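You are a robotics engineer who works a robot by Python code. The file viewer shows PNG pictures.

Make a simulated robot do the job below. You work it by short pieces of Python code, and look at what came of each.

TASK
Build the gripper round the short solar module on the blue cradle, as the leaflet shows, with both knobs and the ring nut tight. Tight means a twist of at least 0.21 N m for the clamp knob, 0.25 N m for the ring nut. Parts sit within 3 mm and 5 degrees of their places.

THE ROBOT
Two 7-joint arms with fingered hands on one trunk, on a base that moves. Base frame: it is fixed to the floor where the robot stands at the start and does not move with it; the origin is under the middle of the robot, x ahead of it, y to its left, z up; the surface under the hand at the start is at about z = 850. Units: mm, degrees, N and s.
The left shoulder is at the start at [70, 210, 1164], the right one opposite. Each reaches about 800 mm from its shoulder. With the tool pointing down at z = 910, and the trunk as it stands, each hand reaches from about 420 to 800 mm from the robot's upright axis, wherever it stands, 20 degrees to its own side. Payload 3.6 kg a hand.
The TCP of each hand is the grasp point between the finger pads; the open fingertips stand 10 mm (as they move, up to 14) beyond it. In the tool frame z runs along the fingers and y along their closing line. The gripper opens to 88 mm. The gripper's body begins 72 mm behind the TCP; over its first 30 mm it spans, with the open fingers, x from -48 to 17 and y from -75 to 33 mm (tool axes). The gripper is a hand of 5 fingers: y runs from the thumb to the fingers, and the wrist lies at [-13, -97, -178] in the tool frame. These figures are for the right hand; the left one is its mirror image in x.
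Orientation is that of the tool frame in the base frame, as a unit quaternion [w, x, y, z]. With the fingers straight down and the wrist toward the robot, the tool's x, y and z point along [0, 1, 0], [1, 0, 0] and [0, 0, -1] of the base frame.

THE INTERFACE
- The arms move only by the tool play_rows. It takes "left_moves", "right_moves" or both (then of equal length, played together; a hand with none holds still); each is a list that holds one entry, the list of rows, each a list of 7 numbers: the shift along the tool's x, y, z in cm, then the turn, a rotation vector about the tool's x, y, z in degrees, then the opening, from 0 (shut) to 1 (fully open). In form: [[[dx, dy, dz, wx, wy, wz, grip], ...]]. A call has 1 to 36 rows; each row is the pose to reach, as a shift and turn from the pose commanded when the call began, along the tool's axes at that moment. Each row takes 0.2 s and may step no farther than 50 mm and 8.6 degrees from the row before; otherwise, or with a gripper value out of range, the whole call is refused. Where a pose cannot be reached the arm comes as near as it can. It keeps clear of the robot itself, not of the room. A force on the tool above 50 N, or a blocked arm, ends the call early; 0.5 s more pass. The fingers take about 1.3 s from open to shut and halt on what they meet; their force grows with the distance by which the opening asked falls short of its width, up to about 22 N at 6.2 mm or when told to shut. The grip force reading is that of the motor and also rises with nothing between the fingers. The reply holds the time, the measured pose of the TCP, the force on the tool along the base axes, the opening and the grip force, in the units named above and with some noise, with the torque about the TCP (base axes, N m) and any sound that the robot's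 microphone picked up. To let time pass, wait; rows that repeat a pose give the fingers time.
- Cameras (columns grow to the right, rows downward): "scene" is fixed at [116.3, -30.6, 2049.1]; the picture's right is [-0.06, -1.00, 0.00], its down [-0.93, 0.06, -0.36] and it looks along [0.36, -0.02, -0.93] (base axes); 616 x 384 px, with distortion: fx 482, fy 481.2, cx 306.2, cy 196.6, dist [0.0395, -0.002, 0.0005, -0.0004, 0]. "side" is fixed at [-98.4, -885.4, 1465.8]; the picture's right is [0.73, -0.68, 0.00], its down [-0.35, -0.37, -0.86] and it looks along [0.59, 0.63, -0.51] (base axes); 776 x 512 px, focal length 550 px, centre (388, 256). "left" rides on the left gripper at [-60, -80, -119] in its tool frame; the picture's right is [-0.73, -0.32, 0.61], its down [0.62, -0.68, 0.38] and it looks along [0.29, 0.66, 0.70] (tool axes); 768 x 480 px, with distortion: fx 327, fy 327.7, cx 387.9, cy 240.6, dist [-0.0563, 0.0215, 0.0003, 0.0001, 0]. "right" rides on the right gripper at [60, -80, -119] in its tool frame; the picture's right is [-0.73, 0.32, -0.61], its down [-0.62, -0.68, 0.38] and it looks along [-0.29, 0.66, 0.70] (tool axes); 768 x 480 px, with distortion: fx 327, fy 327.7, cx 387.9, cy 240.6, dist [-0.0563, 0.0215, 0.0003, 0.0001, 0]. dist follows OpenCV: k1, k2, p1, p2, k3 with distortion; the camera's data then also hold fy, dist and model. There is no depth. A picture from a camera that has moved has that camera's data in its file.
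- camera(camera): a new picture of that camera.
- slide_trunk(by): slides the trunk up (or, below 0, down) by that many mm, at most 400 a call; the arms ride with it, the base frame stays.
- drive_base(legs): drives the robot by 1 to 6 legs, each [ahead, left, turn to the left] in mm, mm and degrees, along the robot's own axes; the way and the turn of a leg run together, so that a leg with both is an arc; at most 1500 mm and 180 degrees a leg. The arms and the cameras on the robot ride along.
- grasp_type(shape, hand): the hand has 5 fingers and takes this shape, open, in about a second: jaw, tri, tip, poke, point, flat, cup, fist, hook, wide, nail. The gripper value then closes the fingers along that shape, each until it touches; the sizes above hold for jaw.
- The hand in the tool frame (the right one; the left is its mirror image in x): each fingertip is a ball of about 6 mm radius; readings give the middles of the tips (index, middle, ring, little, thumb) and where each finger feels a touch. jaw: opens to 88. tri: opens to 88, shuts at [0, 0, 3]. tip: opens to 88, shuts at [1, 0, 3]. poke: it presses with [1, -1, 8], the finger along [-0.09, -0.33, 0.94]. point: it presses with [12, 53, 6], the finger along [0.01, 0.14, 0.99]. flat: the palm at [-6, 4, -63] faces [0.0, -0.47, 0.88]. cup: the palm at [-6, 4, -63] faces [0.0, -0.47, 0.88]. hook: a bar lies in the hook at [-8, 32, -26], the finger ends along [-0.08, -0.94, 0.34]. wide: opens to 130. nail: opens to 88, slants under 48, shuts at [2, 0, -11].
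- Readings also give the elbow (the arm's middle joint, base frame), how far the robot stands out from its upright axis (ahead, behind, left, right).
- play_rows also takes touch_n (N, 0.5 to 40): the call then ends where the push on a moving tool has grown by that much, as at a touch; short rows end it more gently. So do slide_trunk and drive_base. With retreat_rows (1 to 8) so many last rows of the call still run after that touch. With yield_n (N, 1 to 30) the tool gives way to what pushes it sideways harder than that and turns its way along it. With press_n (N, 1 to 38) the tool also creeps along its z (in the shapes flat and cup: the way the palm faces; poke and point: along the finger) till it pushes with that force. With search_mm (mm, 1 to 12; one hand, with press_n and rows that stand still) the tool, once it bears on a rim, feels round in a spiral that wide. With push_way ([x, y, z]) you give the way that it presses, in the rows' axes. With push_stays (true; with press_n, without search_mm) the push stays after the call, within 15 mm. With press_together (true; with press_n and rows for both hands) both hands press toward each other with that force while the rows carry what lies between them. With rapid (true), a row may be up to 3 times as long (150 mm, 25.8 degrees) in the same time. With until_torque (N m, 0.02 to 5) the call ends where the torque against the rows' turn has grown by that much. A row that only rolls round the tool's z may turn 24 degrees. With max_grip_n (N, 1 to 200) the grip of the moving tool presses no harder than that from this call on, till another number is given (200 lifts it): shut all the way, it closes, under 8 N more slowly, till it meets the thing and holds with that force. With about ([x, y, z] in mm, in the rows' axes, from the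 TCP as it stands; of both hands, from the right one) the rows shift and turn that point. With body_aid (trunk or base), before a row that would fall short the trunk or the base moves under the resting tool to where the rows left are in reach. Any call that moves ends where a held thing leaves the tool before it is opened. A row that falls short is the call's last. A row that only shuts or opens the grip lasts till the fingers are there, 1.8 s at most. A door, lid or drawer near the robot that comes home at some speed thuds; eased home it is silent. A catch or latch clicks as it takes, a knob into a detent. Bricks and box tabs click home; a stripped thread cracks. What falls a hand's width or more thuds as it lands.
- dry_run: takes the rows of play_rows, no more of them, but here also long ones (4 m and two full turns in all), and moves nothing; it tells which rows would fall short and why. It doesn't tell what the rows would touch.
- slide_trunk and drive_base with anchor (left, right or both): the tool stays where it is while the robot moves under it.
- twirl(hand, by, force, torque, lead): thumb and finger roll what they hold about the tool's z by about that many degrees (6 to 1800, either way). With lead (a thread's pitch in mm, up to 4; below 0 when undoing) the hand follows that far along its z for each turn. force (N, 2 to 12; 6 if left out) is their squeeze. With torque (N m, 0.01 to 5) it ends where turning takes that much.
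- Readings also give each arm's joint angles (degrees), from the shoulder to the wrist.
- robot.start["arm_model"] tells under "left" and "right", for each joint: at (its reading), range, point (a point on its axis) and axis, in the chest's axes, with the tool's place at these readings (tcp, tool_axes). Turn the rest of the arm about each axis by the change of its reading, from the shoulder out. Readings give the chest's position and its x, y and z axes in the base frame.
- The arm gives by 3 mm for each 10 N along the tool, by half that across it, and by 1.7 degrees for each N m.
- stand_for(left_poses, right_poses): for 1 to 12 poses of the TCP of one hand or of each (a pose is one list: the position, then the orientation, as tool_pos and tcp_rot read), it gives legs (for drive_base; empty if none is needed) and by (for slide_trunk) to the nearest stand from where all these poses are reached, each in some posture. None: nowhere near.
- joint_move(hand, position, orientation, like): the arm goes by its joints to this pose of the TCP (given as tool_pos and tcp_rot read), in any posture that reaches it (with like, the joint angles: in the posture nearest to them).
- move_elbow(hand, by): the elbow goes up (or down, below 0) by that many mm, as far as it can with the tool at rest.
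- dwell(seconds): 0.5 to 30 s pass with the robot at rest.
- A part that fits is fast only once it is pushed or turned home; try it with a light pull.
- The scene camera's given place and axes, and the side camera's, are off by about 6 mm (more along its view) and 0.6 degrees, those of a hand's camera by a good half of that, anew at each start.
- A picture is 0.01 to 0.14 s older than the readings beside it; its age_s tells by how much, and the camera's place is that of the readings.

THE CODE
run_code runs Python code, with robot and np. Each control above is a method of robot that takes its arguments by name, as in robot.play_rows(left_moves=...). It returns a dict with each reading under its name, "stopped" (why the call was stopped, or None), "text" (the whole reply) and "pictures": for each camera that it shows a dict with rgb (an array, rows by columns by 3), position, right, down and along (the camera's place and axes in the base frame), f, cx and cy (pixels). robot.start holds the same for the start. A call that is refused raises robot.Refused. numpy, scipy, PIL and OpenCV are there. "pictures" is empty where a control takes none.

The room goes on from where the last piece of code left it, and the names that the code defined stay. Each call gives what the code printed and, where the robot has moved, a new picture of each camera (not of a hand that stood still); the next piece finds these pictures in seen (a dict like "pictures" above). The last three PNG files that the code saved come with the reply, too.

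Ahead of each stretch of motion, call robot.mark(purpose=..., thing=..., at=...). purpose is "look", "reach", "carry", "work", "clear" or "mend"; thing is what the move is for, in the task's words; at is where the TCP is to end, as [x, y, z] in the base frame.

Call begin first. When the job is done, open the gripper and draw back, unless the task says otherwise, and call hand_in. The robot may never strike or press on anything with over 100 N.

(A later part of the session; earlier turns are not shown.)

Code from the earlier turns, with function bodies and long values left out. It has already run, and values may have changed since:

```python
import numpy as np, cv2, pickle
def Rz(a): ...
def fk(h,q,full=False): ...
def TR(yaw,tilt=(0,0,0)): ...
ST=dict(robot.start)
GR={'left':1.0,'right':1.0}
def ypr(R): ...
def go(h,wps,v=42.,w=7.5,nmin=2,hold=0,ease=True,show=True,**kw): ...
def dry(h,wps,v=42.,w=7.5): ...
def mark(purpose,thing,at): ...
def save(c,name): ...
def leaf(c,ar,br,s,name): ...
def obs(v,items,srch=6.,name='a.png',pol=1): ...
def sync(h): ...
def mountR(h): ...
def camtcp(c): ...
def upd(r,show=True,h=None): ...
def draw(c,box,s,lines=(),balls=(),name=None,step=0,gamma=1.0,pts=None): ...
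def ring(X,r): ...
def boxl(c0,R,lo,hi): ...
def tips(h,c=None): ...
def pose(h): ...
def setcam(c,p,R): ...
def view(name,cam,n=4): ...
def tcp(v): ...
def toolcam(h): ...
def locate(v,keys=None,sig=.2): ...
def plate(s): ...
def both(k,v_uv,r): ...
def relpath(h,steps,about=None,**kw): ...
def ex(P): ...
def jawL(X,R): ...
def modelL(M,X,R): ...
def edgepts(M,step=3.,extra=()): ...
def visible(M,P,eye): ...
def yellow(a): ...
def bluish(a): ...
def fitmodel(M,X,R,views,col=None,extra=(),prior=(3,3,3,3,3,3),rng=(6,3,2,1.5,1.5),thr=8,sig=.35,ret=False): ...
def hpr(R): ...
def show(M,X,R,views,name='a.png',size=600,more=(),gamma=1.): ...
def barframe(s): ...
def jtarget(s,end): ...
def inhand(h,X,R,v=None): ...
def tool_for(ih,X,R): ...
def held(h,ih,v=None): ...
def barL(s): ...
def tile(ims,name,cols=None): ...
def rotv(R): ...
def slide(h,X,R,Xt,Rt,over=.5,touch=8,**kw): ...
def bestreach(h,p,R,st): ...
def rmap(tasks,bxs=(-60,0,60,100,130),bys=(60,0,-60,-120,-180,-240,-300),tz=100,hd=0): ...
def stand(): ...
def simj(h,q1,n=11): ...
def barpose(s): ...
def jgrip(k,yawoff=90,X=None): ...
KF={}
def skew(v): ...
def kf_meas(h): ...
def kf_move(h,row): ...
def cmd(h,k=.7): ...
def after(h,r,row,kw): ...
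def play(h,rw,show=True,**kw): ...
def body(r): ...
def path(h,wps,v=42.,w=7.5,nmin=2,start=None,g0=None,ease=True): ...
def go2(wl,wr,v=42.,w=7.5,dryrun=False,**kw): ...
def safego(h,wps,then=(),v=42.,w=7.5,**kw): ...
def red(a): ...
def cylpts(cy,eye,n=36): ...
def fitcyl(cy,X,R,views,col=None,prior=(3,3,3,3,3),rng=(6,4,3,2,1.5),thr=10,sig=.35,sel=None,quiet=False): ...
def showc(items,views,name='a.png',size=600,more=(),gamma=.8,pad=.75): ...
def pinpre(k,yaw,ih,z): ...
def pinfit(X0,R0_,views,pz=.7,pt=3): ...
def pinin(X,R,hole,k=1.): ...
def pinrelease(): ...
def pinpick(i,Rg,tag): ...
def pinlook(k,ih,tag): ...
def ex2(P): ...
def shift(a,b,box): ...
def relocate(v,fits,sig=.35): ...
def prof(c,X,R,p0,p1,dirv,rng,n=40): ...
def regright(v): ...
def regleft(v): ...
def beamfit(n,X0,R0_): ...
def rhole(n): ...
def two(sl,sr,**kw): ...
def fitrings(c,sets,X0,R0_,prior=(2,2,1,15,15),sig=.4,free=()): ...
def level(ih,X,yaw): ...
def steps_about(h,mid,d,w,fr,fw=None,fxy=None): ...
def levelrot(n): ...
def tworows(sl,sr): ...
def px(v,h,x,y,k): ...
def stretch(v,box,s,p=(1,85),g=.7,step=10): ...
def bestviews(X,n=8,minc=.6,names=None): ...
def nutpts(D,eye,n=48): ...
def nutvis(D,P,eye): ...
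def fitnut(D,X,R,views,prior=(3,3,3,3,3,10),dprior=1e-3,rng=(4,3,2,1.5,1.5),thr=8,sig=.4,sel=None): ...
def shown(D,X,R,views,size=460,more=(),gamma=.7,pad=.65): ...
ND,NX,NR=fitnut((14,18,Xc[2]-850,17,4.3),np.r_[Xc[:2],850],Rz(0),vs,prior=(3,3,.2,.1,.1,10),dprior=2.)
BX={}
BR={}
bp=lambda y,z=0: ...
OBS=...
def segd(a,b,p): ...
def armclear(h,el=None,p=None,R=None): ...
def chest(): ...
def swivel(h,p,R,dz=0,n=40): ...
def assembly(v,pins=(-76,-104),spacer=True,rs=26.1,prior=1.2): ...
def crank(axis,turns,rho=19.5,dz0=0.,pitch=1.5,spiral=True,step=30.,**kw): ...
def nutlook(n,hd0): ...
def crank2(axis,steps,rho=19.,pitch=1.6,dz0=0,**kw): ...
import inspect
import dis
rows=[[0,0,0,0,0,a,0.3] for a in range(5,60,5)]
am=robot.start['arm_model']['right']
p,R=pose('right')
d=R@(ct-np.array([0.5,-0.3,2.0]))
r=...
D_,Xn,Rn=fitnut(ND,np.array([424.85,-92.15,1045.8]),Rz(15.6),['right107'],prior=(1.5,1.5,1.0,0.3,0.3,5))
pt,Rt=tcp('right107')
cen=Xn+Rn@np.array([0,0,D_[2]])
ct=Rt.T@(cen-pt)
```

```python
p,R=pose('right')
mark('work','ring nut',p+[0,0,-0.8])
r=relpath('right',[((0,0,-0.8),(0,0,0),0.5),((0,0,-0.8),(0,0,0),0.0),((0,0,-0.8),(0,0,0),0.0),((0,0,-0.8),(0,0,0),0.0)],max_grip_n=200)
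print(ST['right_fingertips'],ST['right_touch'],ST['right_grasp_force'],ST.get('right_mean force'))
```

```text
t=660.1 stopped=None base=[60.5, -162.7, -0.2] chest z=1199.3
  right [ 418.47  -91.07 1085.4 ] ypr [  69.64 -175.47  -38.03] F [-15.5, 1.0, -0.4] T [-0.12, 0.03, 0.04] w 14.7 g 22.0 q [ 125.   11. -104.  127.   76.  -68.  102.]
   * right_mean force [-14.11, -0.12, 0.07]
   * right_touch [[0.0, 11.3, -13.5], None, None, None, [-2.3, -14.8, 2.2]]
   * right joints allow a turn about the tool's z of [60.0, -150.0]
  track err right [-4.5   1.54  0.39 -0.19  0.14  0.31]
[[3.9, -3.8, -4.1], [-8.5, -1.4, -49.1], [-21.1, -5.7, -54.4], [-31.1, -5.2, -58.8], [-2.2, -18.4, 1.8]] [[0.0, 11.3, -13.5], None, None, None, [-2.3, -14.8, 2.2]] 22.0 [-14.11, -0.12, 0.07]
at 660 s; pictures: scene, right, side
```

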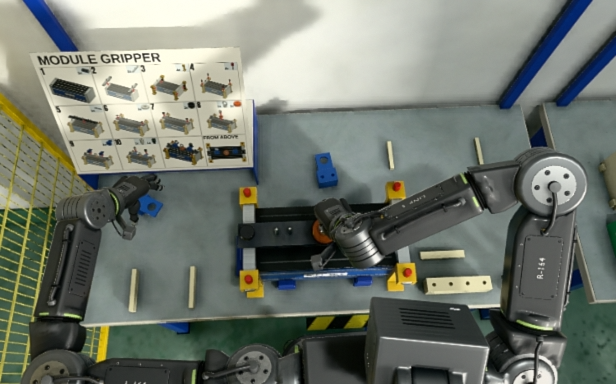

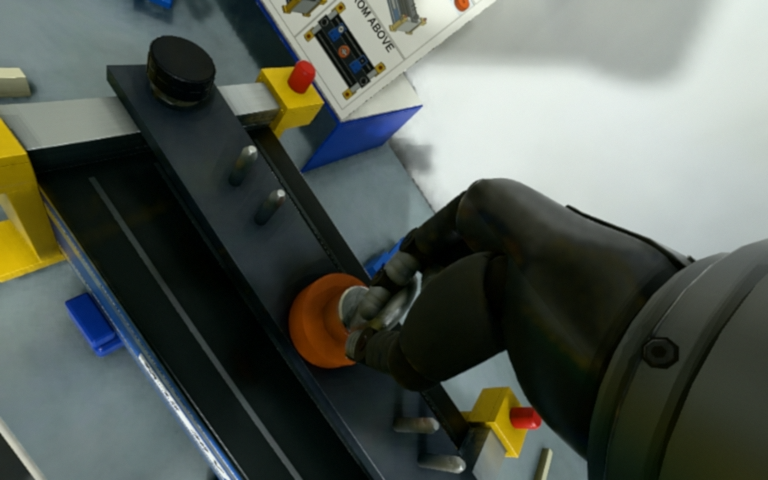

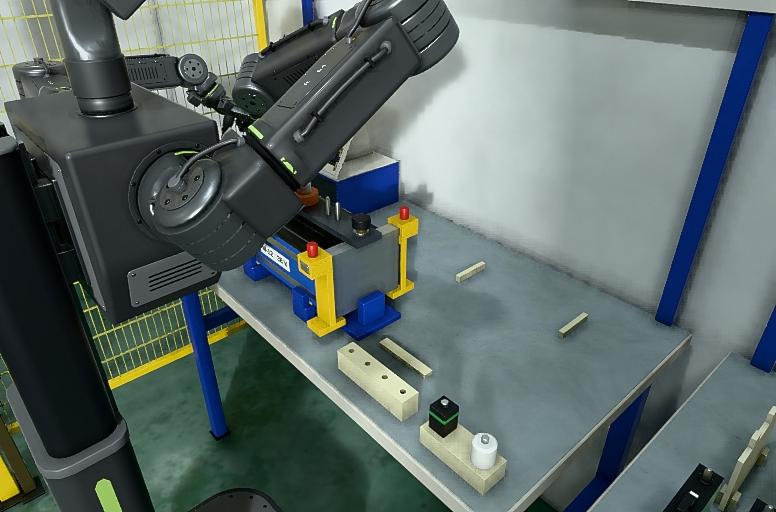

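```python
p,R=pose('right'); print(p, np.degrees(np.arctan2(R[1,1],R[0,1])))
ab=p+R@np.array([-0.4,-0.7,0])
mark('mend','ring nut',p)
r=relpath('right',[((0,0,0),(0,0,0),0.55),((0,0,0),(0,0,8),0.55),((0,0,0),(0,0,20),0.52),((0,0,0),(0,0,32),0.42),((0,0,0),(0,0,41),0.3),((0,0,0),(0,0,44),0.18),((0,0,0),(0,0,44),0.18)],about=ab)
print(ST['right_fingertips'],ST['right_grasp_force'],ST['right_ft_force'],'touch' in r['text'])
v=view('right108','right',4)
D_,Xn,Rn=fitnut(ND,np.array([424.85,-92.6,1045.8]),Rz(15.6),['right108'],prior=(1.5,1.5,1.0,0.3,0.3,5))
pt,Rt=tcp('right108')
cen=Xn+Rn@np.array([0,0,D_[2]])
ct=Rt.T@(cen-pt); print('ring centre in tool',ct, 'ring dir',Rt.T@Rn[:,0], 'hand yaw',np.degrees(np.arctan2(Rt[1,1],Rt[0,1])))
tile(shown(D_,Xn,Rn,['right108'],size=700,pad=1.0),'a.png')
```

```text
[ 418.47  -91.07 1085.4 ] 20.496062013213134
t=663.6 stopped=None base=[60.6, -162.7, -0.2] chest z=1200.6
  right [ 426.43  -91.17 1084.59] ypr [-172.04 -162.48   76.33] F [0.7, -0.5, -0.8] T [0.0, -0.01, -0.01] w 15.7 g 0.1 q [ 118.   23. -104.  124.   84.  -45.   45.]
   * right_touch [None, None, None, None, [6.2, -12.4, -8.2]]
   * right joints allow a turn about the tool's z of [110.0, -100.0]
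  track err right [ 3.34  0.69 -0.58 -0.24 -0.19 -0.26]
[[1.9, 5.7, 1.3], [-7.1, -3.0, -40.1], [-21.5, -6.2, -47.1], [-30.6, -6.4, -53.1], [0.5, -9.5, 0.8]] 0.1 [0.7, -0.5, -0.8] True
nut [ 425.89  -92.58 1046.  ] [15.88  0.01  0.03] D [13.91 17.51 36.52 16.99  4.26] sd [0.36 0.22 0.72 0.19 0.27 0.47] [108]
ring centre in tool [-0.14 -1.48  2.08] ring dir [-0.75  0.67 -0.  ] hand yaw 64.03647668060839
at 664 s; pictures: scene, right, side, a.png
```

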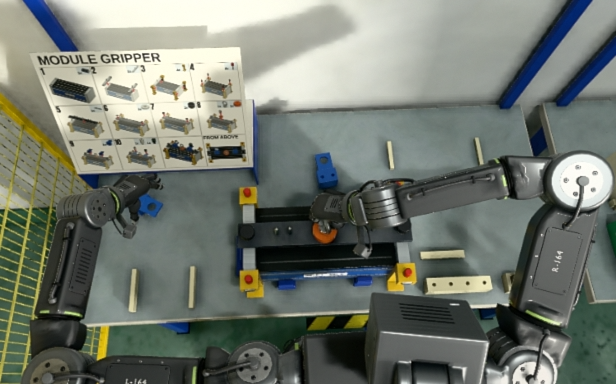

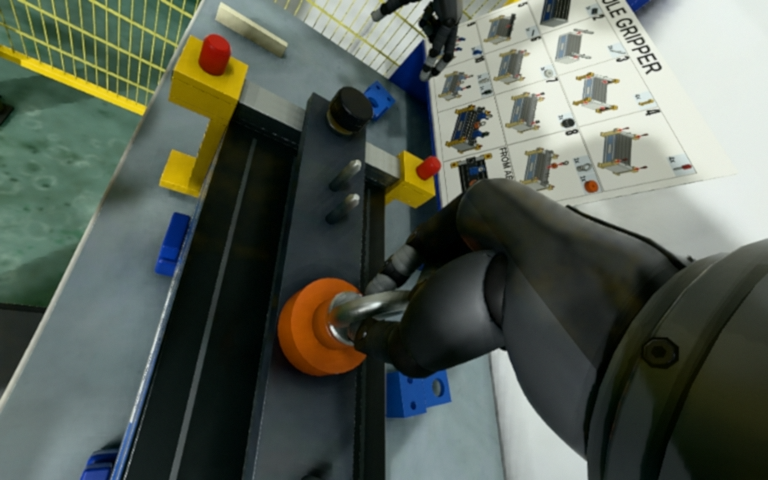

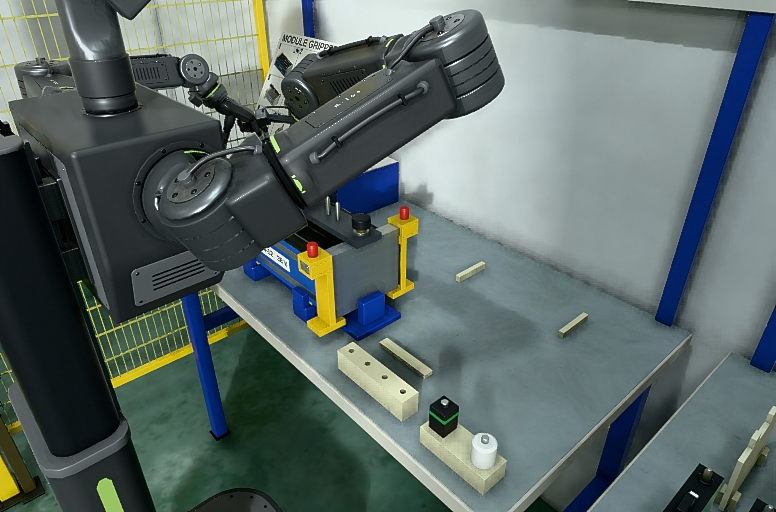

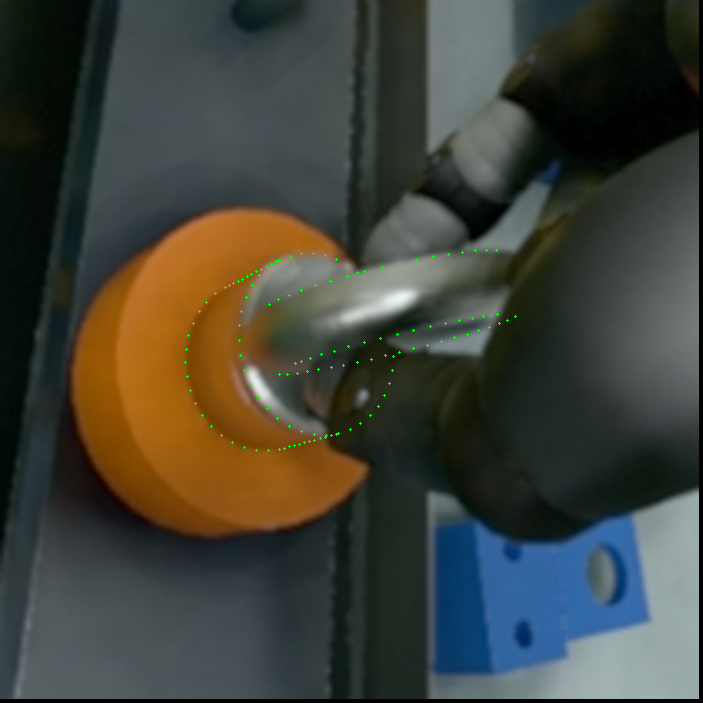

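```python
p,R=pose('right'); print(p)
sh=R@np.array([-0.7,0,0.8])
ab=p+R@np.array([0.6,-1.5,0])
angs=np.arange(1,37)*1.7
mark('work','ring nut',p+sh)
steps=[(sh*min(1,(i+1)/2),(0,0,-a),0.18) for i,a in enumerate(angs)]
r=relpath('right',steps,about=ab,until_torque=0.32)
print(ST['stopped'],ST['right_fingertips'],ST['right_ft_force'],ST['right_wrist_torque'],ST['right_tool_pos'],ST['right_touch'])
v=view('right109','right',4)
D_,Xn,Rn=fitnut(ND,np.array([424.85,-92.6,1045.8]),Rz(15.6),['right109'],prior=(1.5,1.5,1.0,0.3,0.3,5))
pt,Rt=tcp('right109')
cen=Xn+Rn@np.array([0,0,D_[2]])
ct=Rt.T@(cen-pt); print('ring centre in tool',ct, 'ring dir',Rt.T@Rn[:,0], 'hand yaw',np.degrees(np.arctan2(Rt[1,1],Rt[0,1])))
tile(shown(D_,Xn,Rn,['right109'],size=700,pad=1.0),'a.png')
```

```text
[ 426.43  -91.17 1084.59]
t=669.3 stopped=stopped in row 21 (right hand): the torque grew by the amount asked; the commanded pose is now the measured one base=[60.6, -162.7, -0.2] chest z=1200.8
  right [ 424.54  -91.6  1082.85] ypr [ 101.15 -179.09   -5.79] F [-2.2, 4.9, 0.9] T [0.01, 0.05, 0.3] w 11.3 g 1.2 q [ 123.   15. -104.  128.   75.  -62.   90.]
   * right_touch [[-1.2, 15.0, -9.2], None, None, None, [-1.9, -14.0, -9.0]]
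   * right joints allow a turn about the tool's z of [80.0, -140.0]
   * stopped in row 21 (right hand) the torque grew by the amount asked; the commanded pose is now the measured one
stopped in row 21 (right hand): the torque grew by the amount asked; the commanded pose is now the measured one [[2.2, 6.9, 1.9], [-7.0, -2.8, -41.5], [-21.3, -5.5, -49.5], [-30.6, -5.3, -53.5], [-6.3, -9.5, 2.0]] [-2.2, 4.9, 0.9] [0.01, 0.05, 0.3] [423.7, -91.1, 1082.1] [[-1.2, 15.0, -9.2], None, None, None, [-1.9, -14.0, -9.0]]
nut [ 424.55  -92.68 1045.37] [15.15 -0.23 -0.  ] D [13.91 17.51 36.52 16.99  4.26] sd [0.42 0.13 0.65 0.21 0.28 0.58] [101]
ring centre in tool [-0.81 -0.46  0.96] ring dir [-0.28  0.96 -0.01] hand yaw 31.26034535915296
at 669 s; pictures: scene, right, side, a.png
```

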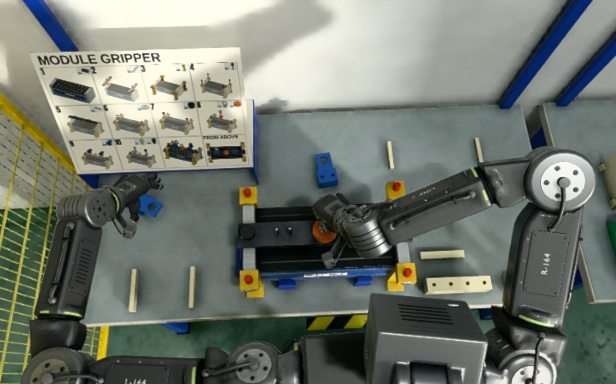

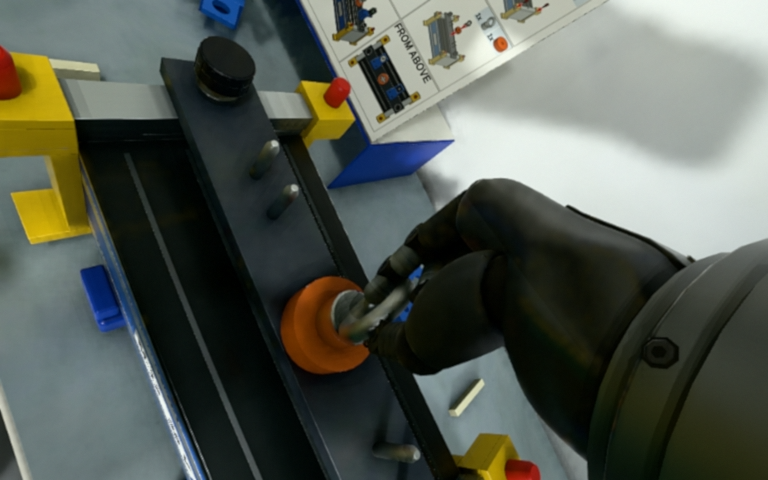

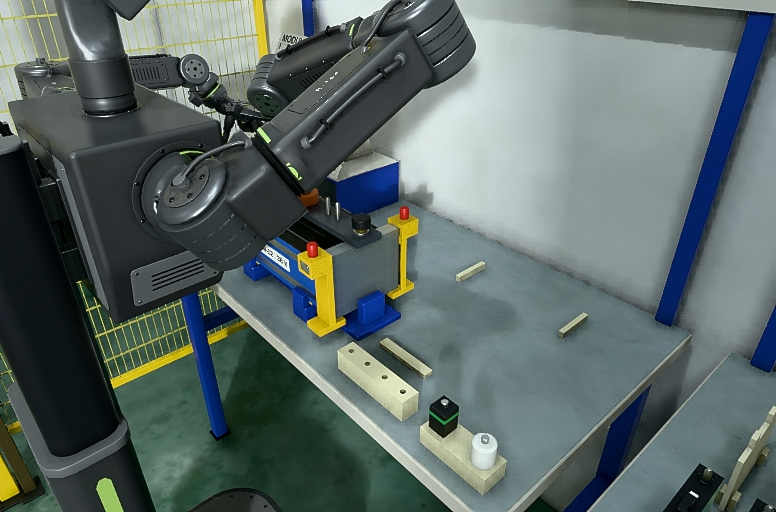

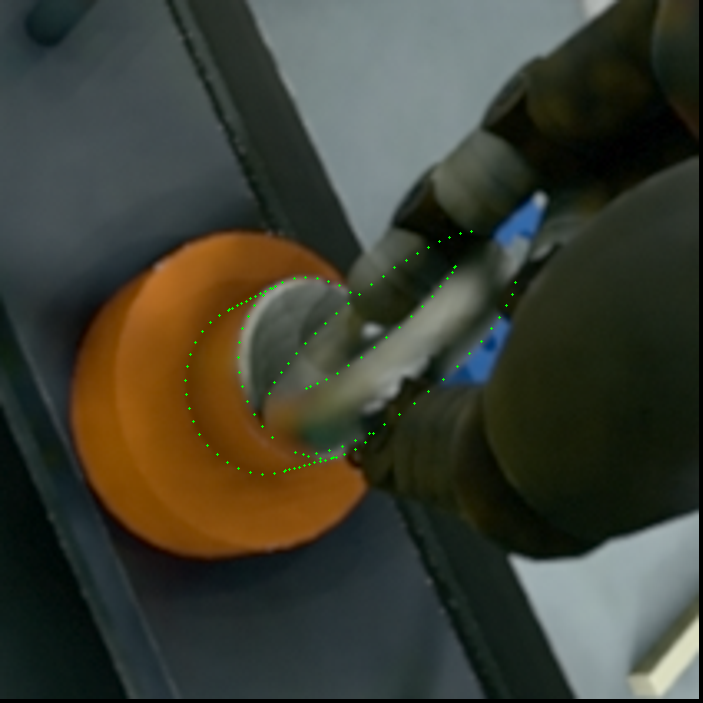

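```python
p,R=pose('right'); print(p)
ab=p+R@np.array([-0.8,-0.5,0])
mark('work','ring nut',p)
steps=[((0,0,0),(0,0,-a),0.18) for a in (1,2,3,4,5,5,5)]
r=relpath('right',steps,about=ab,until_torque=0.08)
print(ST['stopped'],ST['right_fingertips'],ST['right_ft_force'],ST['right_wrist_torque'],ST['right_tool_pos'],ST['right_touch'])
print([l for l in r['text'].split('\n') if 'sound' in l.lower() or 'crack' in l.lower()])
v=view('right110','right',4)
D_,Xn,Rn=fitnut(ND,np.array([424.85,-92.6,1045.8]),Rz(15.0),['right110'],prior=(1.5,1.5,1.0,0.3,0.3,5))
pt,Rt=tcp('right110')
cen=Xn+Rn@np.array([0,0,D_[2]])
ct=Rt.T@(cen-pt); print('ring centre in tool',ct, 'ring dir',Rt.T@Rn[:,0], 'hand yaw',np.degrees(np.arctan2(Rt[1,1],Rt[0,1])))
```

```text
[ 424.54  -91.6  1082.85]
t=671.1 stopped=stopped in row 6 (right hand): the torque grew by the amount asked; the commanded pose is now the measured one base=[60.6, -162.7, -0.2] chest z=1200.8
  right [ 425.17  -90.85 1083.84] ypr [  90.06 -178.2   -17.85] F [-0.7, 3.7, 1.7] T [0.01, 0.03, 0.32] w 11.2 g 0.3 q [ 124.   14. -104.  127.   75.  -64.   93.]
   * right_touch [[-0.7, 14.7, -9.2], None, None, None, [-2.6, -15.2, -9.1]]
   * right joints allow a turn about the tool's z of [70.0, -140.0]
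   * stopped in row 6 (right hand) the torque grew by the amount asked; the commanded pose is now the measured one
stopped in row 6 (right hand): the torque grew by the amount asked; the commanded pose is now the measured one [[2.2, 6.9, 1.9], [-6.0, -3.1, -41.9], [-20.6, -4.6, -47.6], [-31.4, -5.6, -52.9], [-7.6, -11.0, 2.0]] [-0.7, 3.7, 1.7] [0.01, 0.03, 0.32] [424.9, -90.7, 1083.0] [[-0.7, 14.7, -9.2], None, None, None, [-2.6, -15.2, -9.1]]
[]
nut [ 425.35  -92.53 1046.04] [13.24 -0.07 -0.04] D [13.91 17.51 36.52 16.99  4.26] sd [0.4  0.13 0.64 0.21 0.29 0.6 ] [103]
ring centre in tool [-1.52 -0.61  1.28] ring dir [-0.25  0.97 -0.02] hand yaw 27.900642467164772
at 671 s; pictures: scene, right, side
```

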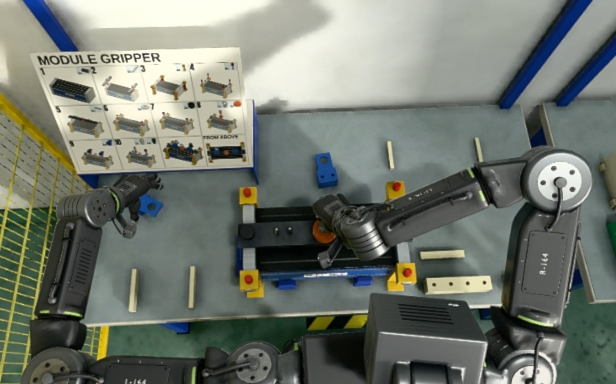

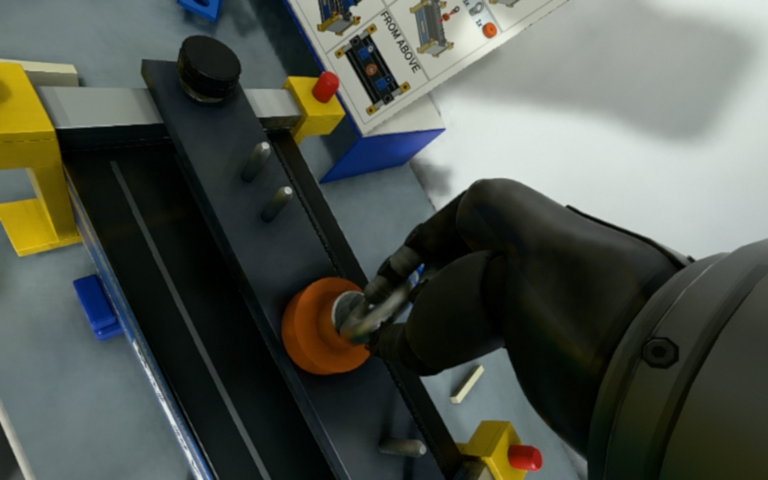

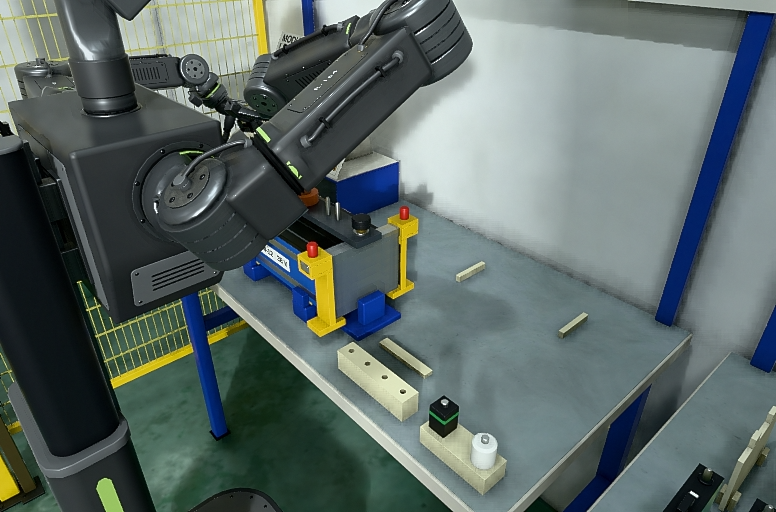

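```python
p,R=pose('right'); print(p)
ab=p+R@np.array([-0.8,-0.5,0])
mark('clear','ring nut',p+[25,-3,50])
steps=[((0,0,0),(0,0,8),0.18),((0,0,0),(0,0,16),0.3),((0,0,0),(0,0,24),0.45),((0,0,4),(0,0,32),0.6),((0,0,18),(0,0,40),0.72),((4,0,34),(0,0,48),0.85),((14,-2,46),(0,0,56),0.95),((25,-3,50),(0,0,62),1.0)]
r=relpath('right',steps,about=ab)
r=upd(robot.grasp_type(shape='tri',hand='right')); GR['right']=1.0; KF.pop('right',None)
v=view('right111','right',4)
D_,Xn,Rn=fitnut(ND,np.array([424.85,-92.6,1045.8]),Rz(13.5),['right111'],prior=(1.5,1.5,1.0,0.3,0.3,5))
print(BX,BR)
```

```text
[ 425.17  -90.85 1083.84]
t=673.4 stopped=None base=[60.6, -162.7, -0.2] chest z=1200.9
  right [ 447.77  -95.7  1133.52] ypr [ 132.16 -172.74  -47.52] F [-0.4, -0.2, 0.5] T [-0.01, 0.02, 0.01] w 77.9 g 0.0 q [110.  25. -92. 110. 114. -54.  -6.]
   * right joints allow a turn about the tool's z of [140.0, -60.0]
  track err right [-1.53 -0.86  0.19  0.09  0.13 -0.58]
t=674.4 stopped=None base=[60.6, -162.7, -0.2] chest z=1200.9
  left [ 525.77  300.79 1010.67] ypr [-56.43 115.12 138.14] F [0.1, -0.3, 0.3] T [0.01, -0.01, 0.0] w 87.0 g 0.1 q [ 67.  92. -69.  96. 109. -54. -31.]
  right [ 447.92  -95.59 1133.57] ypr [ 132.69 -172.99  -46.59] F [0.7, -0.1, 0.2] T [-0.01, 0.0, 0.01] w 79.2 g 0.0 q [110.  25. -92. 110. 114. -54.  -6.]
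nut [ 424.87  -92.47 1046.3 ] [14.13  0.05  0.16] D [13.91 17.51 36.52 16.99  4.26] sd [0.19 0.24 0.65 0.22 0.25 0.49] [127]
{'left': array([582.71, 368.98, 890.33]), 'right': array([ 617.62, -120.28,  888.43])} {'left': array([[-0.49,  0.87, -0.01],
       [-0.87, -0.49, -0.  ],
       [-0.  ,  0.  ,  1.  ]]), 'right': array([[ 0.99, -0.13, -0.  ],
       [ 0.13,  0.99,  0.  ],
       [ 0.  , -0.  ,  1.  ]])}
at 678 s; pictures: scene, right, side
```

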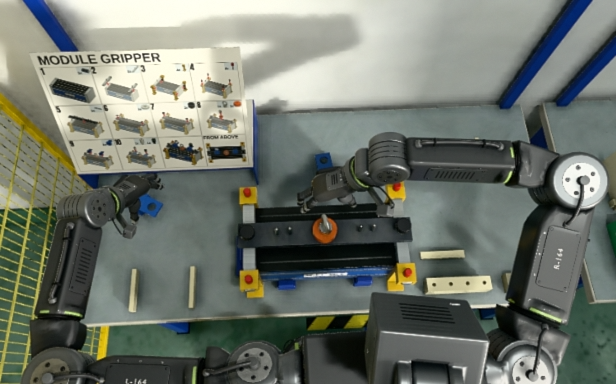

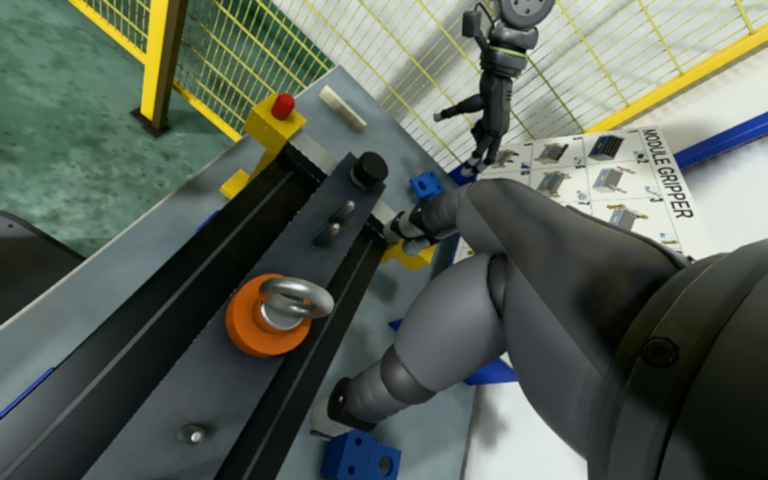

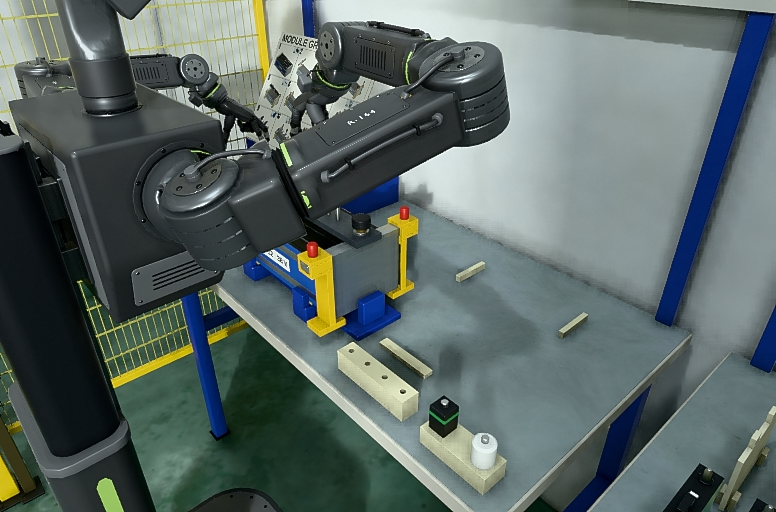

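```python
print(ST['right_width'],ST['right_fingertips'],ST['right_elbow'])
Xb,Rb=BX['right'].copy(),BR['right']; Xb[2]=889.4
hd=np.degrees(np.arctan2(Rb[1,0],Rb[0,0])); print(hd)
Pg=Xb+Rb@np.array([6,0,-13]); Rg=TR(hd+90)
print(Pg)
print('now',armclear('right'))
print(swivel('right',Pg,Rg))
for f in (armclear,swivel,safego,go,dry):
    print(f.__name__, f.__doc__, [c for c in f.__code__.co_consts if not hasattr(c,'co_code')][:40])
```

```text
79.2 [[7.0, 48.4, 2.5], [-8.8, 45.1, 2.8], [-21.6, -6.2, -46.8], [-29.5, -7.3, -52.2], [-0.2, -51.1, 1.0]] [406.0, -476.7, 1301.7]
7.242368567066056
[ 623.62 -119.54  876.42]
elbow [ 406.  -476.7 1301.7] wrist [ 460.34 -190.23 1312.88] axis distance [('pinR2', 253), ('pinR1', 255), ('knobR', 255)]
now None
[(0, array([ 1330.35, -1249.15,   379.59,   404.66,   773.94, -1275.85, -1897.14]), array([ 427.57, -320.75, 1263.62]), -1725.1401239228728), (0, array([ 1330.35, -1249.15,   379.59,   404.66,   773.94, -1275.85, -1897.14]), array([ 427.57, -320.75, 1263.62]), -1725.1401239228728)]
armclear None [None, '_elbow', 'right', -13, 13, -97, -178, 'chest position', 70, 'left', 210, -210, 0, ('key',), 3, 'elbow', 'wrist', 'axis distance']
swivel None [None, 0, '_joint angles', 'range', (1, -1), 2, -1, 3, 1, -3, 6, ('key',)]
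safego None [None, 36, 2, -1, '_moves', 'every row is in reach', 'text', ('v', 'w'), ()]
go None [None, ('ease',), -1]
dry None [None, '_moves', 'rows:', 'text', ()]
at 678 s; pictures: none, as the robot has not moved
```

```python
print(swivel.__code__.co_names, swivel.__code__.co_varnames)
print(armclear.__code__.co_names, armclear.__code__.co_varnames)
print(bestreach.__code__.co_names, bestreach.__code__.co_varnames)
import types
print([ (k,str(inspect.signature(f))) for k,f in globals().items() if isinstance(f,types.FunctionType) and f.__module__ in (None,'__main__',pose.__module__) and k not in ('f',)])
print(am['range'])
```

```text
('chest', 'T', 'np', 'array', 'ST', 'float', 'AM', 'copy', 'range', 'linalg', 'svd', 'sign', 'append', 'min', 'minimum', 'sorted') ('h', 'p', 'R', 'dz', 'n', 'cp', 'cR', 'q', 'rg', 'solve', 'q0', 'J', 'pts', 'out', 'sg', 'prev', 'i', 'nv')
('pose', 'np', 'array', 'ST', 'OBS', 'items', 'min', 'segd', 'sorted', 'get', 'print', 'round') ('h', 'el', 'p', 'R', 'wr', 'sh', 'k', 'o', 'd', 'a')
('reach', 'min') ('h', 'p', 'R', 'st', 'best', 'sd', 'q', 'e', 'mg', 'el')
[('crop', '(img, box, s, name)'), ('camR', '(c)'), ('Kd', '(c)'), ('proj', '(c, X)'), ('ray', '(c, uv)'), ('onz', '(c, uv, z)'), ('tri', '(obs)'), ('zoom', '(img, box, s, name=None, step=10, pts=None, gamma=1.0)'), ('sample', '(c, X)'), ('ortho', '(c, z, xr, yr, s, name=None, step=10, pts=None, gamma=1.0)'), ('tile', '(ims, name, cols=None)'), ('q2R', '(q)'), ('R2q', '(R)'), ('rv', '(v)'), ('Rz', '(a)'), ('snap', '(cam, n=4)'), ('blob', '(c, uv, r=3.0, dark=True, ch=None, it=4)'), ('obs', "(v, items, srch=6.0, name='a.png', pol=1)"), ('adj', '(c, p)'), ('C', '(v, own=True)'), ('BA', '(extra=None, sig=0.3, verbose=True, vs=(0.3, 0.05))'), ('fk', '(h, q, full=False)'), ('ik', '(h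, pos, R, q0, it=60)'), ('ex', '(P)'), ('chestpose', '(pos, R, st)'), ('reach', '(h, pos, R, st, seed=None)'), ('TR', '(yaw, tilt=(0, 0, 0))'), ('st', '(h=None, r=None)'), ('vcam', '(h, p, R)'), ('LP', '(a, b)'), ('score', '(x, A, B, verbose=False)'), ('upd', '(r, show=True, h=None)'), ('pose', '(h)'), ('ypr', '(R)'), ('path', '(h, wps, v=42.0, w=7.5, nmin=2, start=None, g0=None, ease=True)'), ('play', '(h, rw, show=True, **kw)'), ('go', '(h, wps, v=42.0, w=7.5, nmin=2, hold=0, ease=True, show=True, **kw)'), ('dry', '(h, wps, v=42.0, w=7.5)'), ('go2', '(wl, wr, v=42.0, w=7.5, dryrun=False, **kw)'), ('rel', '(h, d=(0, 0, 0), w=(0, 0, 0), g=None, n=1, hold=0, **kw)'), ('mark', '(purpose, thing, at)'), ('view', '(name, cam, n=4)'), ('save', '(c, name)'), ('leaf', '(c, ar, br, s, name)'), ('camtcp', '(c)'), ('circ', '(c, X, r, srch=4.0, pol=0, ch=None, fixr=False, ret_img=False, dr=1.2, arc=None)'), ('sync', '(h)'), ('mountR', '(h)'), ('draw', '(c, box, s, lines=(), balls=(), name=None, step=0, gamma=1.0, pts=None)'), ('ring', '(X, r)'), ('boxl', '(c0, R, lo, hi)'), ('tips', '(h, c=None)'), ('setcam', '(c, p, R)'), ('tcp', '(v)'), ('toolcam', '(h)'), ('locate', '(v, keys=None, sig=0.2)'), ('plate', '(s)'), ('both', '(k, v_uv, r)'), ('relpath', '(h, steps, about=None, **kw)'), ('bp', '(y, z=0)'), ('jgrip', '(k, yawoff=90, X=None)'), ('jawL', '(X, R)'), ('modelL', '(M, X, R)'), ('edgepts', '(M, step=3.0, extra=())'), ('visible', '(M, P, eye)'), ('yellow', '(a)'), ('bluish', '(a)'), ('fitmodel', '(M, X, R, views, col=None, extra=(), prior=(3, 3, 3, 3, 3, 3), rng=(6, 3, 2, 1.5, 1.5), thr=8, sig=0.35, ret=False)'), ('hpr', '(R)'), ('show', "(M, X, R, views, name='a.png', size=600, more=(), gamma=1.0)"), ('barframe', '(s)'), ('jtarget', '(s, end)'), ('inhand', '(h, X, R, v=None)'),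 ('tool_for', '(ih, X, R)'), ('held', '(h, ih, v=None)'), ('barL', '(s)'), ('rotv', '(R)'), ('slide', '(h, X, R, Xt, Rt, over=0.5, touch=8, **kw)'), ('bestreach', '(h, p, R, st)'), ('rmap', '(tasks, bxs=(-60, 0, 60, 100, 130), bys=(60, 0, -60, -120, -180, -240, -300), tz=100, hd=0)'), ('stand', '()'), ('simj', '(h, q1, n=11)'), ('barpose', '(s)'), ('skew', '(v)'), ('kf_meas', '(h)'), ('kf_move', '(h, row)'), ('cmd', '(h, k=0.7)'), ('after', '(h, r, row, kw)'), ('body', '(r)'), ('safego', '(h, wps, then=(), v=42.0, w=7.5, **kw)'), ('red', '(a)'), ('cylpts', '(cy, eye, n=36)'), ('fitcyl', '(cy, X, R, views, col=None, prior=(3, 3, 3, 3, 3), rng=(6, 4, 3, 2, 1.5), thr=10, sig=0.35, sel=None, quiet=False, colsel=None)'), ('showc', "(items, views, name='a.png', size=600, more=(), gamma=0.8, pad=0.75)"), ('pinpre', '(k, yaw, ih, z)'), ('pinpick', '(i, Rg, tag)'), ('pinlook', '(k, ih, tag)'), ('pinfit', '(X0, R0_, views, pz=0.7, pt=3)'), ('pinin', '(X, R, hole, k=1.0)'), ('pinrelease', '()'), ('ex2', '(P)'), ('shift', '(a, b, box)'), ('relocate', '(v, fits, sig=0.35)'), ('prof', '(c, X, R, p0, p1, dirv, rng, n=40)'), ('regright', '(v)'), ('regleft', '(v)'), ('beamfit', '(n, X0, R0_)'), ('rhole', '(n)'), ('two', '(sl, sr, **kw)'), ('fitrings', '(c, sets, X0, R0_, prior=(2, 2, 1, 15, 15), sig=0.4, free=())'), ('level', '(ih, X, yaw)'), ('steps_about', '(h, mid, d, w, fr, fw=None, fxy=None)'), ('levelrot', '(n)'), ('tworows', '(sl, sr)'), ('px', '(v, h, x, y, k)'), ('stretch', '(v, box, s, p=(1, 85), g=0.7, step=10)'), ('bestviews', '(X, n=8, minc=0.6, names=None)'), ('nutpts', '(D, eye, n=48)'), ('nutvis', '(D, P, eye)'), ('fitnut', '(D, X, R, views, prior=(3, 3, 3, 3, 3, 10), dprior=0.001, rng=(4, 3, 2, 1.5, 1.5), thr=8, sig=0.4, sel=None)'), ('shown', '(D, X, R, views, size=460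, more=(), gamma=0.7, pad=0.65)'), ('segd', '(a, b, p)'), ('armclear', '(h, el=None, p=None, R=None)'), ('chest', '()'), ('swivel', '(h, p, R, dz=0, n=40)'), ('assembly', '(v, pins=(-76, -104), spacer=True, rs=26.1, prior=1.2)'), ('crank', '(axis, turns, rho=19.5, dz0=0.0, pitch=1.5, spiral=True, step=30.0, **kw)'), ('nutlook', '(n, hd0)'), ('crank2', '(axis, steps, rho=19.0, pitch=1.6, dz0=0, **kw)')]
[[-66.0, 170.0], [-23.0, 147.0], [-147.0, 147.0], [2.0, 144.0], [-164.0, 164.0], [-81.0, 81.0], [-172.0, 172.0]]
at 678 s; pictures: none, as the robot has not moved
```

```python
q=np.array(ST['right_joint angles'],float)
o=fk('right',q,True); print([np.round(x,1) if not isinstance(x,(list,tuple)) else np.round(x,1) for x in o])
print(chest()); print(OBS)
from scipy.spatial.transform import Rotation as Rot
def myfk(h,q):
    am=robot.start['arm_model'][h]
    Rm=np.eye(3); t=np.zeros(3); pts=[]; ax=[]
    for i in range(7):
        a=np.array(am['axis'][i],float); a/=np.linalg.norm(a); p0=np.array(am['point'][i],float)
        pts.append(Rm@p0+t); ax.append(Rm@a)
        Ri=Rot.from_rotvec(a*np.radians(q[i]-am['at'][i])).as_matrix()
        t=Rm@(p0-Ri@p0)+t; Rm=Rm@Ri
    return Rm@np.array(am['tcp'],float)+t, Rm@np.array(am['tool_axes'],float).T, np.array(pts), np.array(ax)
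cp,cR=chest()
p_,R_,pts_,ax_=myfk('right',q)
print(cp+cR@p_, np.round(cR@R_,2), pose('right')); print(np.round(cp+pts_@cR.T))
```

```text
[array([384.5,  68.2, -65.8]), array([[-1.,  0.,  0.],
       [ 0.,  1., -0.],
       [-0., -0., -1.]]), array([[  68.3, -141.3,    0.4],
       [  68.4, -209.2,    0.5],
       [ 146.4, -248.4,   29.8],
       [ 340.2, -313.3,  101.7],
       [ 376.5, -223.3,  112.3],
       [ 395.8,  -26.3,  113.4],
       [ 396.2,    6.2,   69. ]]), array([[ 0. , -1. ,  0. ],
       [ 0.4, -0. , -0.9],
       [ 0.8, -0.4,  0.3],
       [-0.3,  0. ,  0.9],
       [ 0.1,  1. ,  0. ],
       [ 1. , -0.1, -0.1],
       [ 0. ,  0.6, -0.8]])]
(array([  62.2, -160.6, 1200.9]), array([[ 1.,  0.,  0.],
       [-0.,  1.,  0.],
       [-0., -0.,  1.]]))
{'pinR1': array([ 422.43, -169.56, 1061.6 ]), 'pinR2': array([ 421.81, -197.55, 1061.6 ]), 'knobR': array([ 420.41, -261.54, 1055.6 ]), 'stud': array([ 424.1,  -93.6, 1057.6]), 'redFR': array([ 518.6, -264. , 1043. ]), 'redNR': array([ 323.4, -259.6, 1043. ]), 'jawFR': array([ 545., -243., 1022.]), 'modF': array([ 497., -100., 1003.]), 'modF2': array([ 497., -170., 1003.]), 'pinL1': array([ 425.76,  -17.6 , 1061.6 ]), 'pinL2': array([ 426.38,   10.4 , 1061.6 ]), 'knobL': array([ 427.78,   74.38, 1055.6 ]), 'redFL': array([ 525.2,   73.6, 1043. ]), 'redNL': array([ 328.8,   74.6, 1043. ])}
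[ 446.76  -93.77 1134.13] [[-1.    0.01 -0.  ]
 [ 0.01  1.   -0.02]
 [ 0.   -0.02 -1.  ]] (array([ 447.92,  -95.59, 1133.57]), array([[-1.  ,  0.01, -0.  ],
       [ 0.01,  1.  , -0.01],
       [ 0.  , -0.01, -1.  ]]))
[[ 130. -302. 1201.]
 [ 130. -370. 1202.]
 [ 208. -409. 1231.]
 [ 402. -475. 1302.]
 [ 438. -385. 1313.]
 [ 458. -188. 1313.]
 [ 459. -156. 1269.]]
at 678 s; pictures: none, as the robot has not moved
```

```python
def ikstep(h,q,p,R,it=30):
    q=q.copy()
    for _ in range(it):
        p_,R_,pts,ax=myfk(h,q)
        e=np.r_[(p-p_)/300,Rot.from_matrix(R@R_.T).as_rotvec()]
        J=np.vstack([np.cross(ax,p_-pts).T/300,ax.T])
        dq=J.T@np.linalg.solve(J@J.T+1e-5*np.eye(6),e)
        n=np.abs(dq).max()
        if n>0.2: dq*=0.2/n
        q+=np.degrees(dq)
        if np.linalg.norm(e)<1e-5: break
    return q,np.linalg.norm(e),J
def swiv(h,p,R,dz=0,n=30,stp=3.0,st=None,q0=None,verbose=True):
    cp,cR=chest() if st is None else st
    cp=cp+[0,0,dz]
    pc=cR.T@(p-cp); Rc=cR.T@R
    q=np.array(ST[h+'_joint angles'] if q0 is None else q0,float); rg=np.array(robot.start['arm_model'][h]['range'])
    p0,R0,_,_=myfk(h,q); w=Rot.from_matrix(Rc@R0.T).as_rotvec()
    for f in np.linspace(0,1,21)[1:]:
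        q,e,J=ikstep(h,q,p0+(pc-p0)*f,Rot.from_rotvec(w*f).as_matrix()@R0)
    if e>1e-3: print('no solution',e); return []
    out=[]
    for sg in (1,-1):
        qq=q.copy(); prev=None
        for i in range(n):
            qq,e,J=ikstep(h,qq,pc,Rc)
            nv=np.linalg.svd(J)[2][-1]
            nv=nv*(sg*np.sign(nv[np.argmax(np.abs(nv))]) if prev is None else np.sign(nv@prev)); prev=nv
            pts=cp+myfk(h,qq)[2]@cR.T
            mg=np.minimum(qq-rg[:,0],rg[:,1]-qq).min()
            if i or sg>0: out.append((sg*i,qq.copy(),pts,mg))
            qq=qq+stp*nv*2
    out.sort(key=lambda o:o[0])
    if verbose:
        for i,qq,pts,mg in out:
            if mg>0 and i%2==0:
                ds=sorted([(round(min(segd(pts[3],pts[5],o),segd(pts[1],pts[3],o),segd(pts[5],pts[6],o))),k) for k,o in OBS.items()])[:2]
                print(i,np.round(qq),'el',np.round(pts[3]),'mg',round(mg),ds)
    return out
o=swiv('right',Pg,Rg)
Ph=Pg+[0,0,45]
wps=[(np.array([560,-112,1105.]),TR(94),1.0),(np.array([620,-119,1020.]),Rg,0.9),(Ph,Rg,0.8),(Pg,Rg,0.8)]
print(dry('right',wps))
```

```text
no solution 1.5923387062997323
Traceback (most recent call last):
  File "code193", line 43, in <module>
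    print(dry('right',wps))
          ~~~^^^^^^^^^^^^^
TypeError: 'list' object is not callable
at 678 s; pictures: none, as the robot has not moved
```

```python
mine='R0 X0 rows out res best am steps sh ab angs ims im v c d r p R f n o q hd cen ct pt Rt D_ Xn Rn Xb Rb Pg Rg cp cR wps Ph Rot p_ R_ pts_ ax_'.split()
def gl(code):
    s={i.argval for i in dis.get_instructions(code) if i.opname=='LOAD_GLOBAL'}
    for k in code.co_consts:
        if hasattr(k,'co_code'): s|=gl(k)
    return s
for k_,f_ in list(globals().items()):
    if isinstance(f_,types.FunctionType) and f_.__module__==pose.__module__:
        u=gl(f_.__code__)&set(mine)
        if u: print(k_,u)
def short(f_):
    print('---',f_.__name__)
    print(' '.join(f"{i.opname.replace('LOAD_','L').replace('STORE_','S')}:{i.argrepr}" for i in dis.get_instructions(f_.__code__) if i.opname not in('RESUME','CACHE','PUSH_NULL','POP_TOP'))[:2500])
short(dry); short(go); short(TR); short(ypr)
```

```text
q2R {'Rot'}
R2q {'Rot'}
rv {'Rot'}
snap {'Rot'}
TR {'R0'}
score {'R0'}
pose {'Rot'}
ypr {'R0', 'Rot'}
path {'Rot'}
go {'rows'}
dry {'rows'}
go2 {'rows'}
mountR {'Rot'}
hpr {'Rot'}
rotv {'Rot'}
safego {'rows'}
f {'rows'}
myfk {'Rot'}
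ikstep {'Rot'}
swiv {'Rot'}
--- dry
LGLOBAL:rows + NULL LFAST:h LGLOBAL:path + NULL LFAST_LFAST:h, wps LFAST_LFAST:v, w CALL: CALL: SFAST:rw LGLOBAL:robot LATTR:dry_run LCONST:() BUILD_MAP: LFAST:h LCONST:'_moves' BINARY_OP:+ LFAST:rw BUILD_LIST: BUILD_MAP: DICT_MERGE: CALL_FUNCTION_EX: SFAST:r LGLOBAL:print + NULL LGLOBAL:len + NULL LFAST:rw CALL: LCONST:'rows:' LFAST:r LCONST:'text' BINARY_SUBSCR: CALL: LFAST:r RETURN_VALUE:
--- go
LGLOBAL:rows + NULL LFAST:h LGLOBAL:path + NULL LFAST_LFAST:h, wps LFAST_LFAST:v, w LFAST_LFAST:nmin, ease LCONST:('ease',) CALL_KW: CALL: SFAST_LFAST:rw, rw LFAST:rw LCONST:-1 BINARY_SUBSCR: BUILD_LIST: LFAST:hold BINARY_OP:* BINARY_OP:+= SFAST:rw LGLOBAL:play + NULL LFAST_LFAST:h, rw LFAST:show BUILD_TUPLE: BUILD_MAP: LFAST:kw DICT_MERGE: CALL_FUNCTION_EX: RETURN_VALUE:
--- TR
LGLOBAL:Rz + NULL LFAST:yaw CALL: LGLOBAL:R0 BINARY_OP:@ LGLOBAL:rv + NULL LFAST:tilt CALL: BINARY_OP:@ RETURN_VALUE:
--- ypr
LFAST:R LGLOBAL:R0 LATTR:T BINARY_OP:@ SFAST:M LGLOBAL:np LATTR:degrees + NULL|self LGLOBAL:np LATTR:arctan2 + NULL|self LFAST:M LCONST:(1, 0) BINARY_SUBSCR: LFAST:M LCONST:(0, 1) BINARY_SUBSCR: BINARY_OP:- LFAST:M LCONST:(0, 0) BINARY_SUBSCR: LFAST:M LCONST:(1, 1) BINARY_SUBSCR: BINARY_OP:+ CALL: CALL: SFAST:yaw LGLOBAL:np LATTR:degrees + NULL|self LGLOBAL:Rot LATTR:from_matrix + NULL|self LGLOBAL:Rz + NULL LFAST:yaw CALL: LGLOBAL:R0 BINARY_OP:@ LATTR:T LFAST:R BINARY_OP:@ CALL: LATTR:as_rotvec + NULL|self CALL: CALL: SFAST:t LGLOBAL:np LATTR:r_ LFAST_LFAST:yaw, t LCONST:None LCONST:2 BINARY_SLICE: BUILD_TUPLE: BINARY_SUBSCR: RETURN_VALUE:
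at 678 s; pictures: none, as the robot has not moved
```

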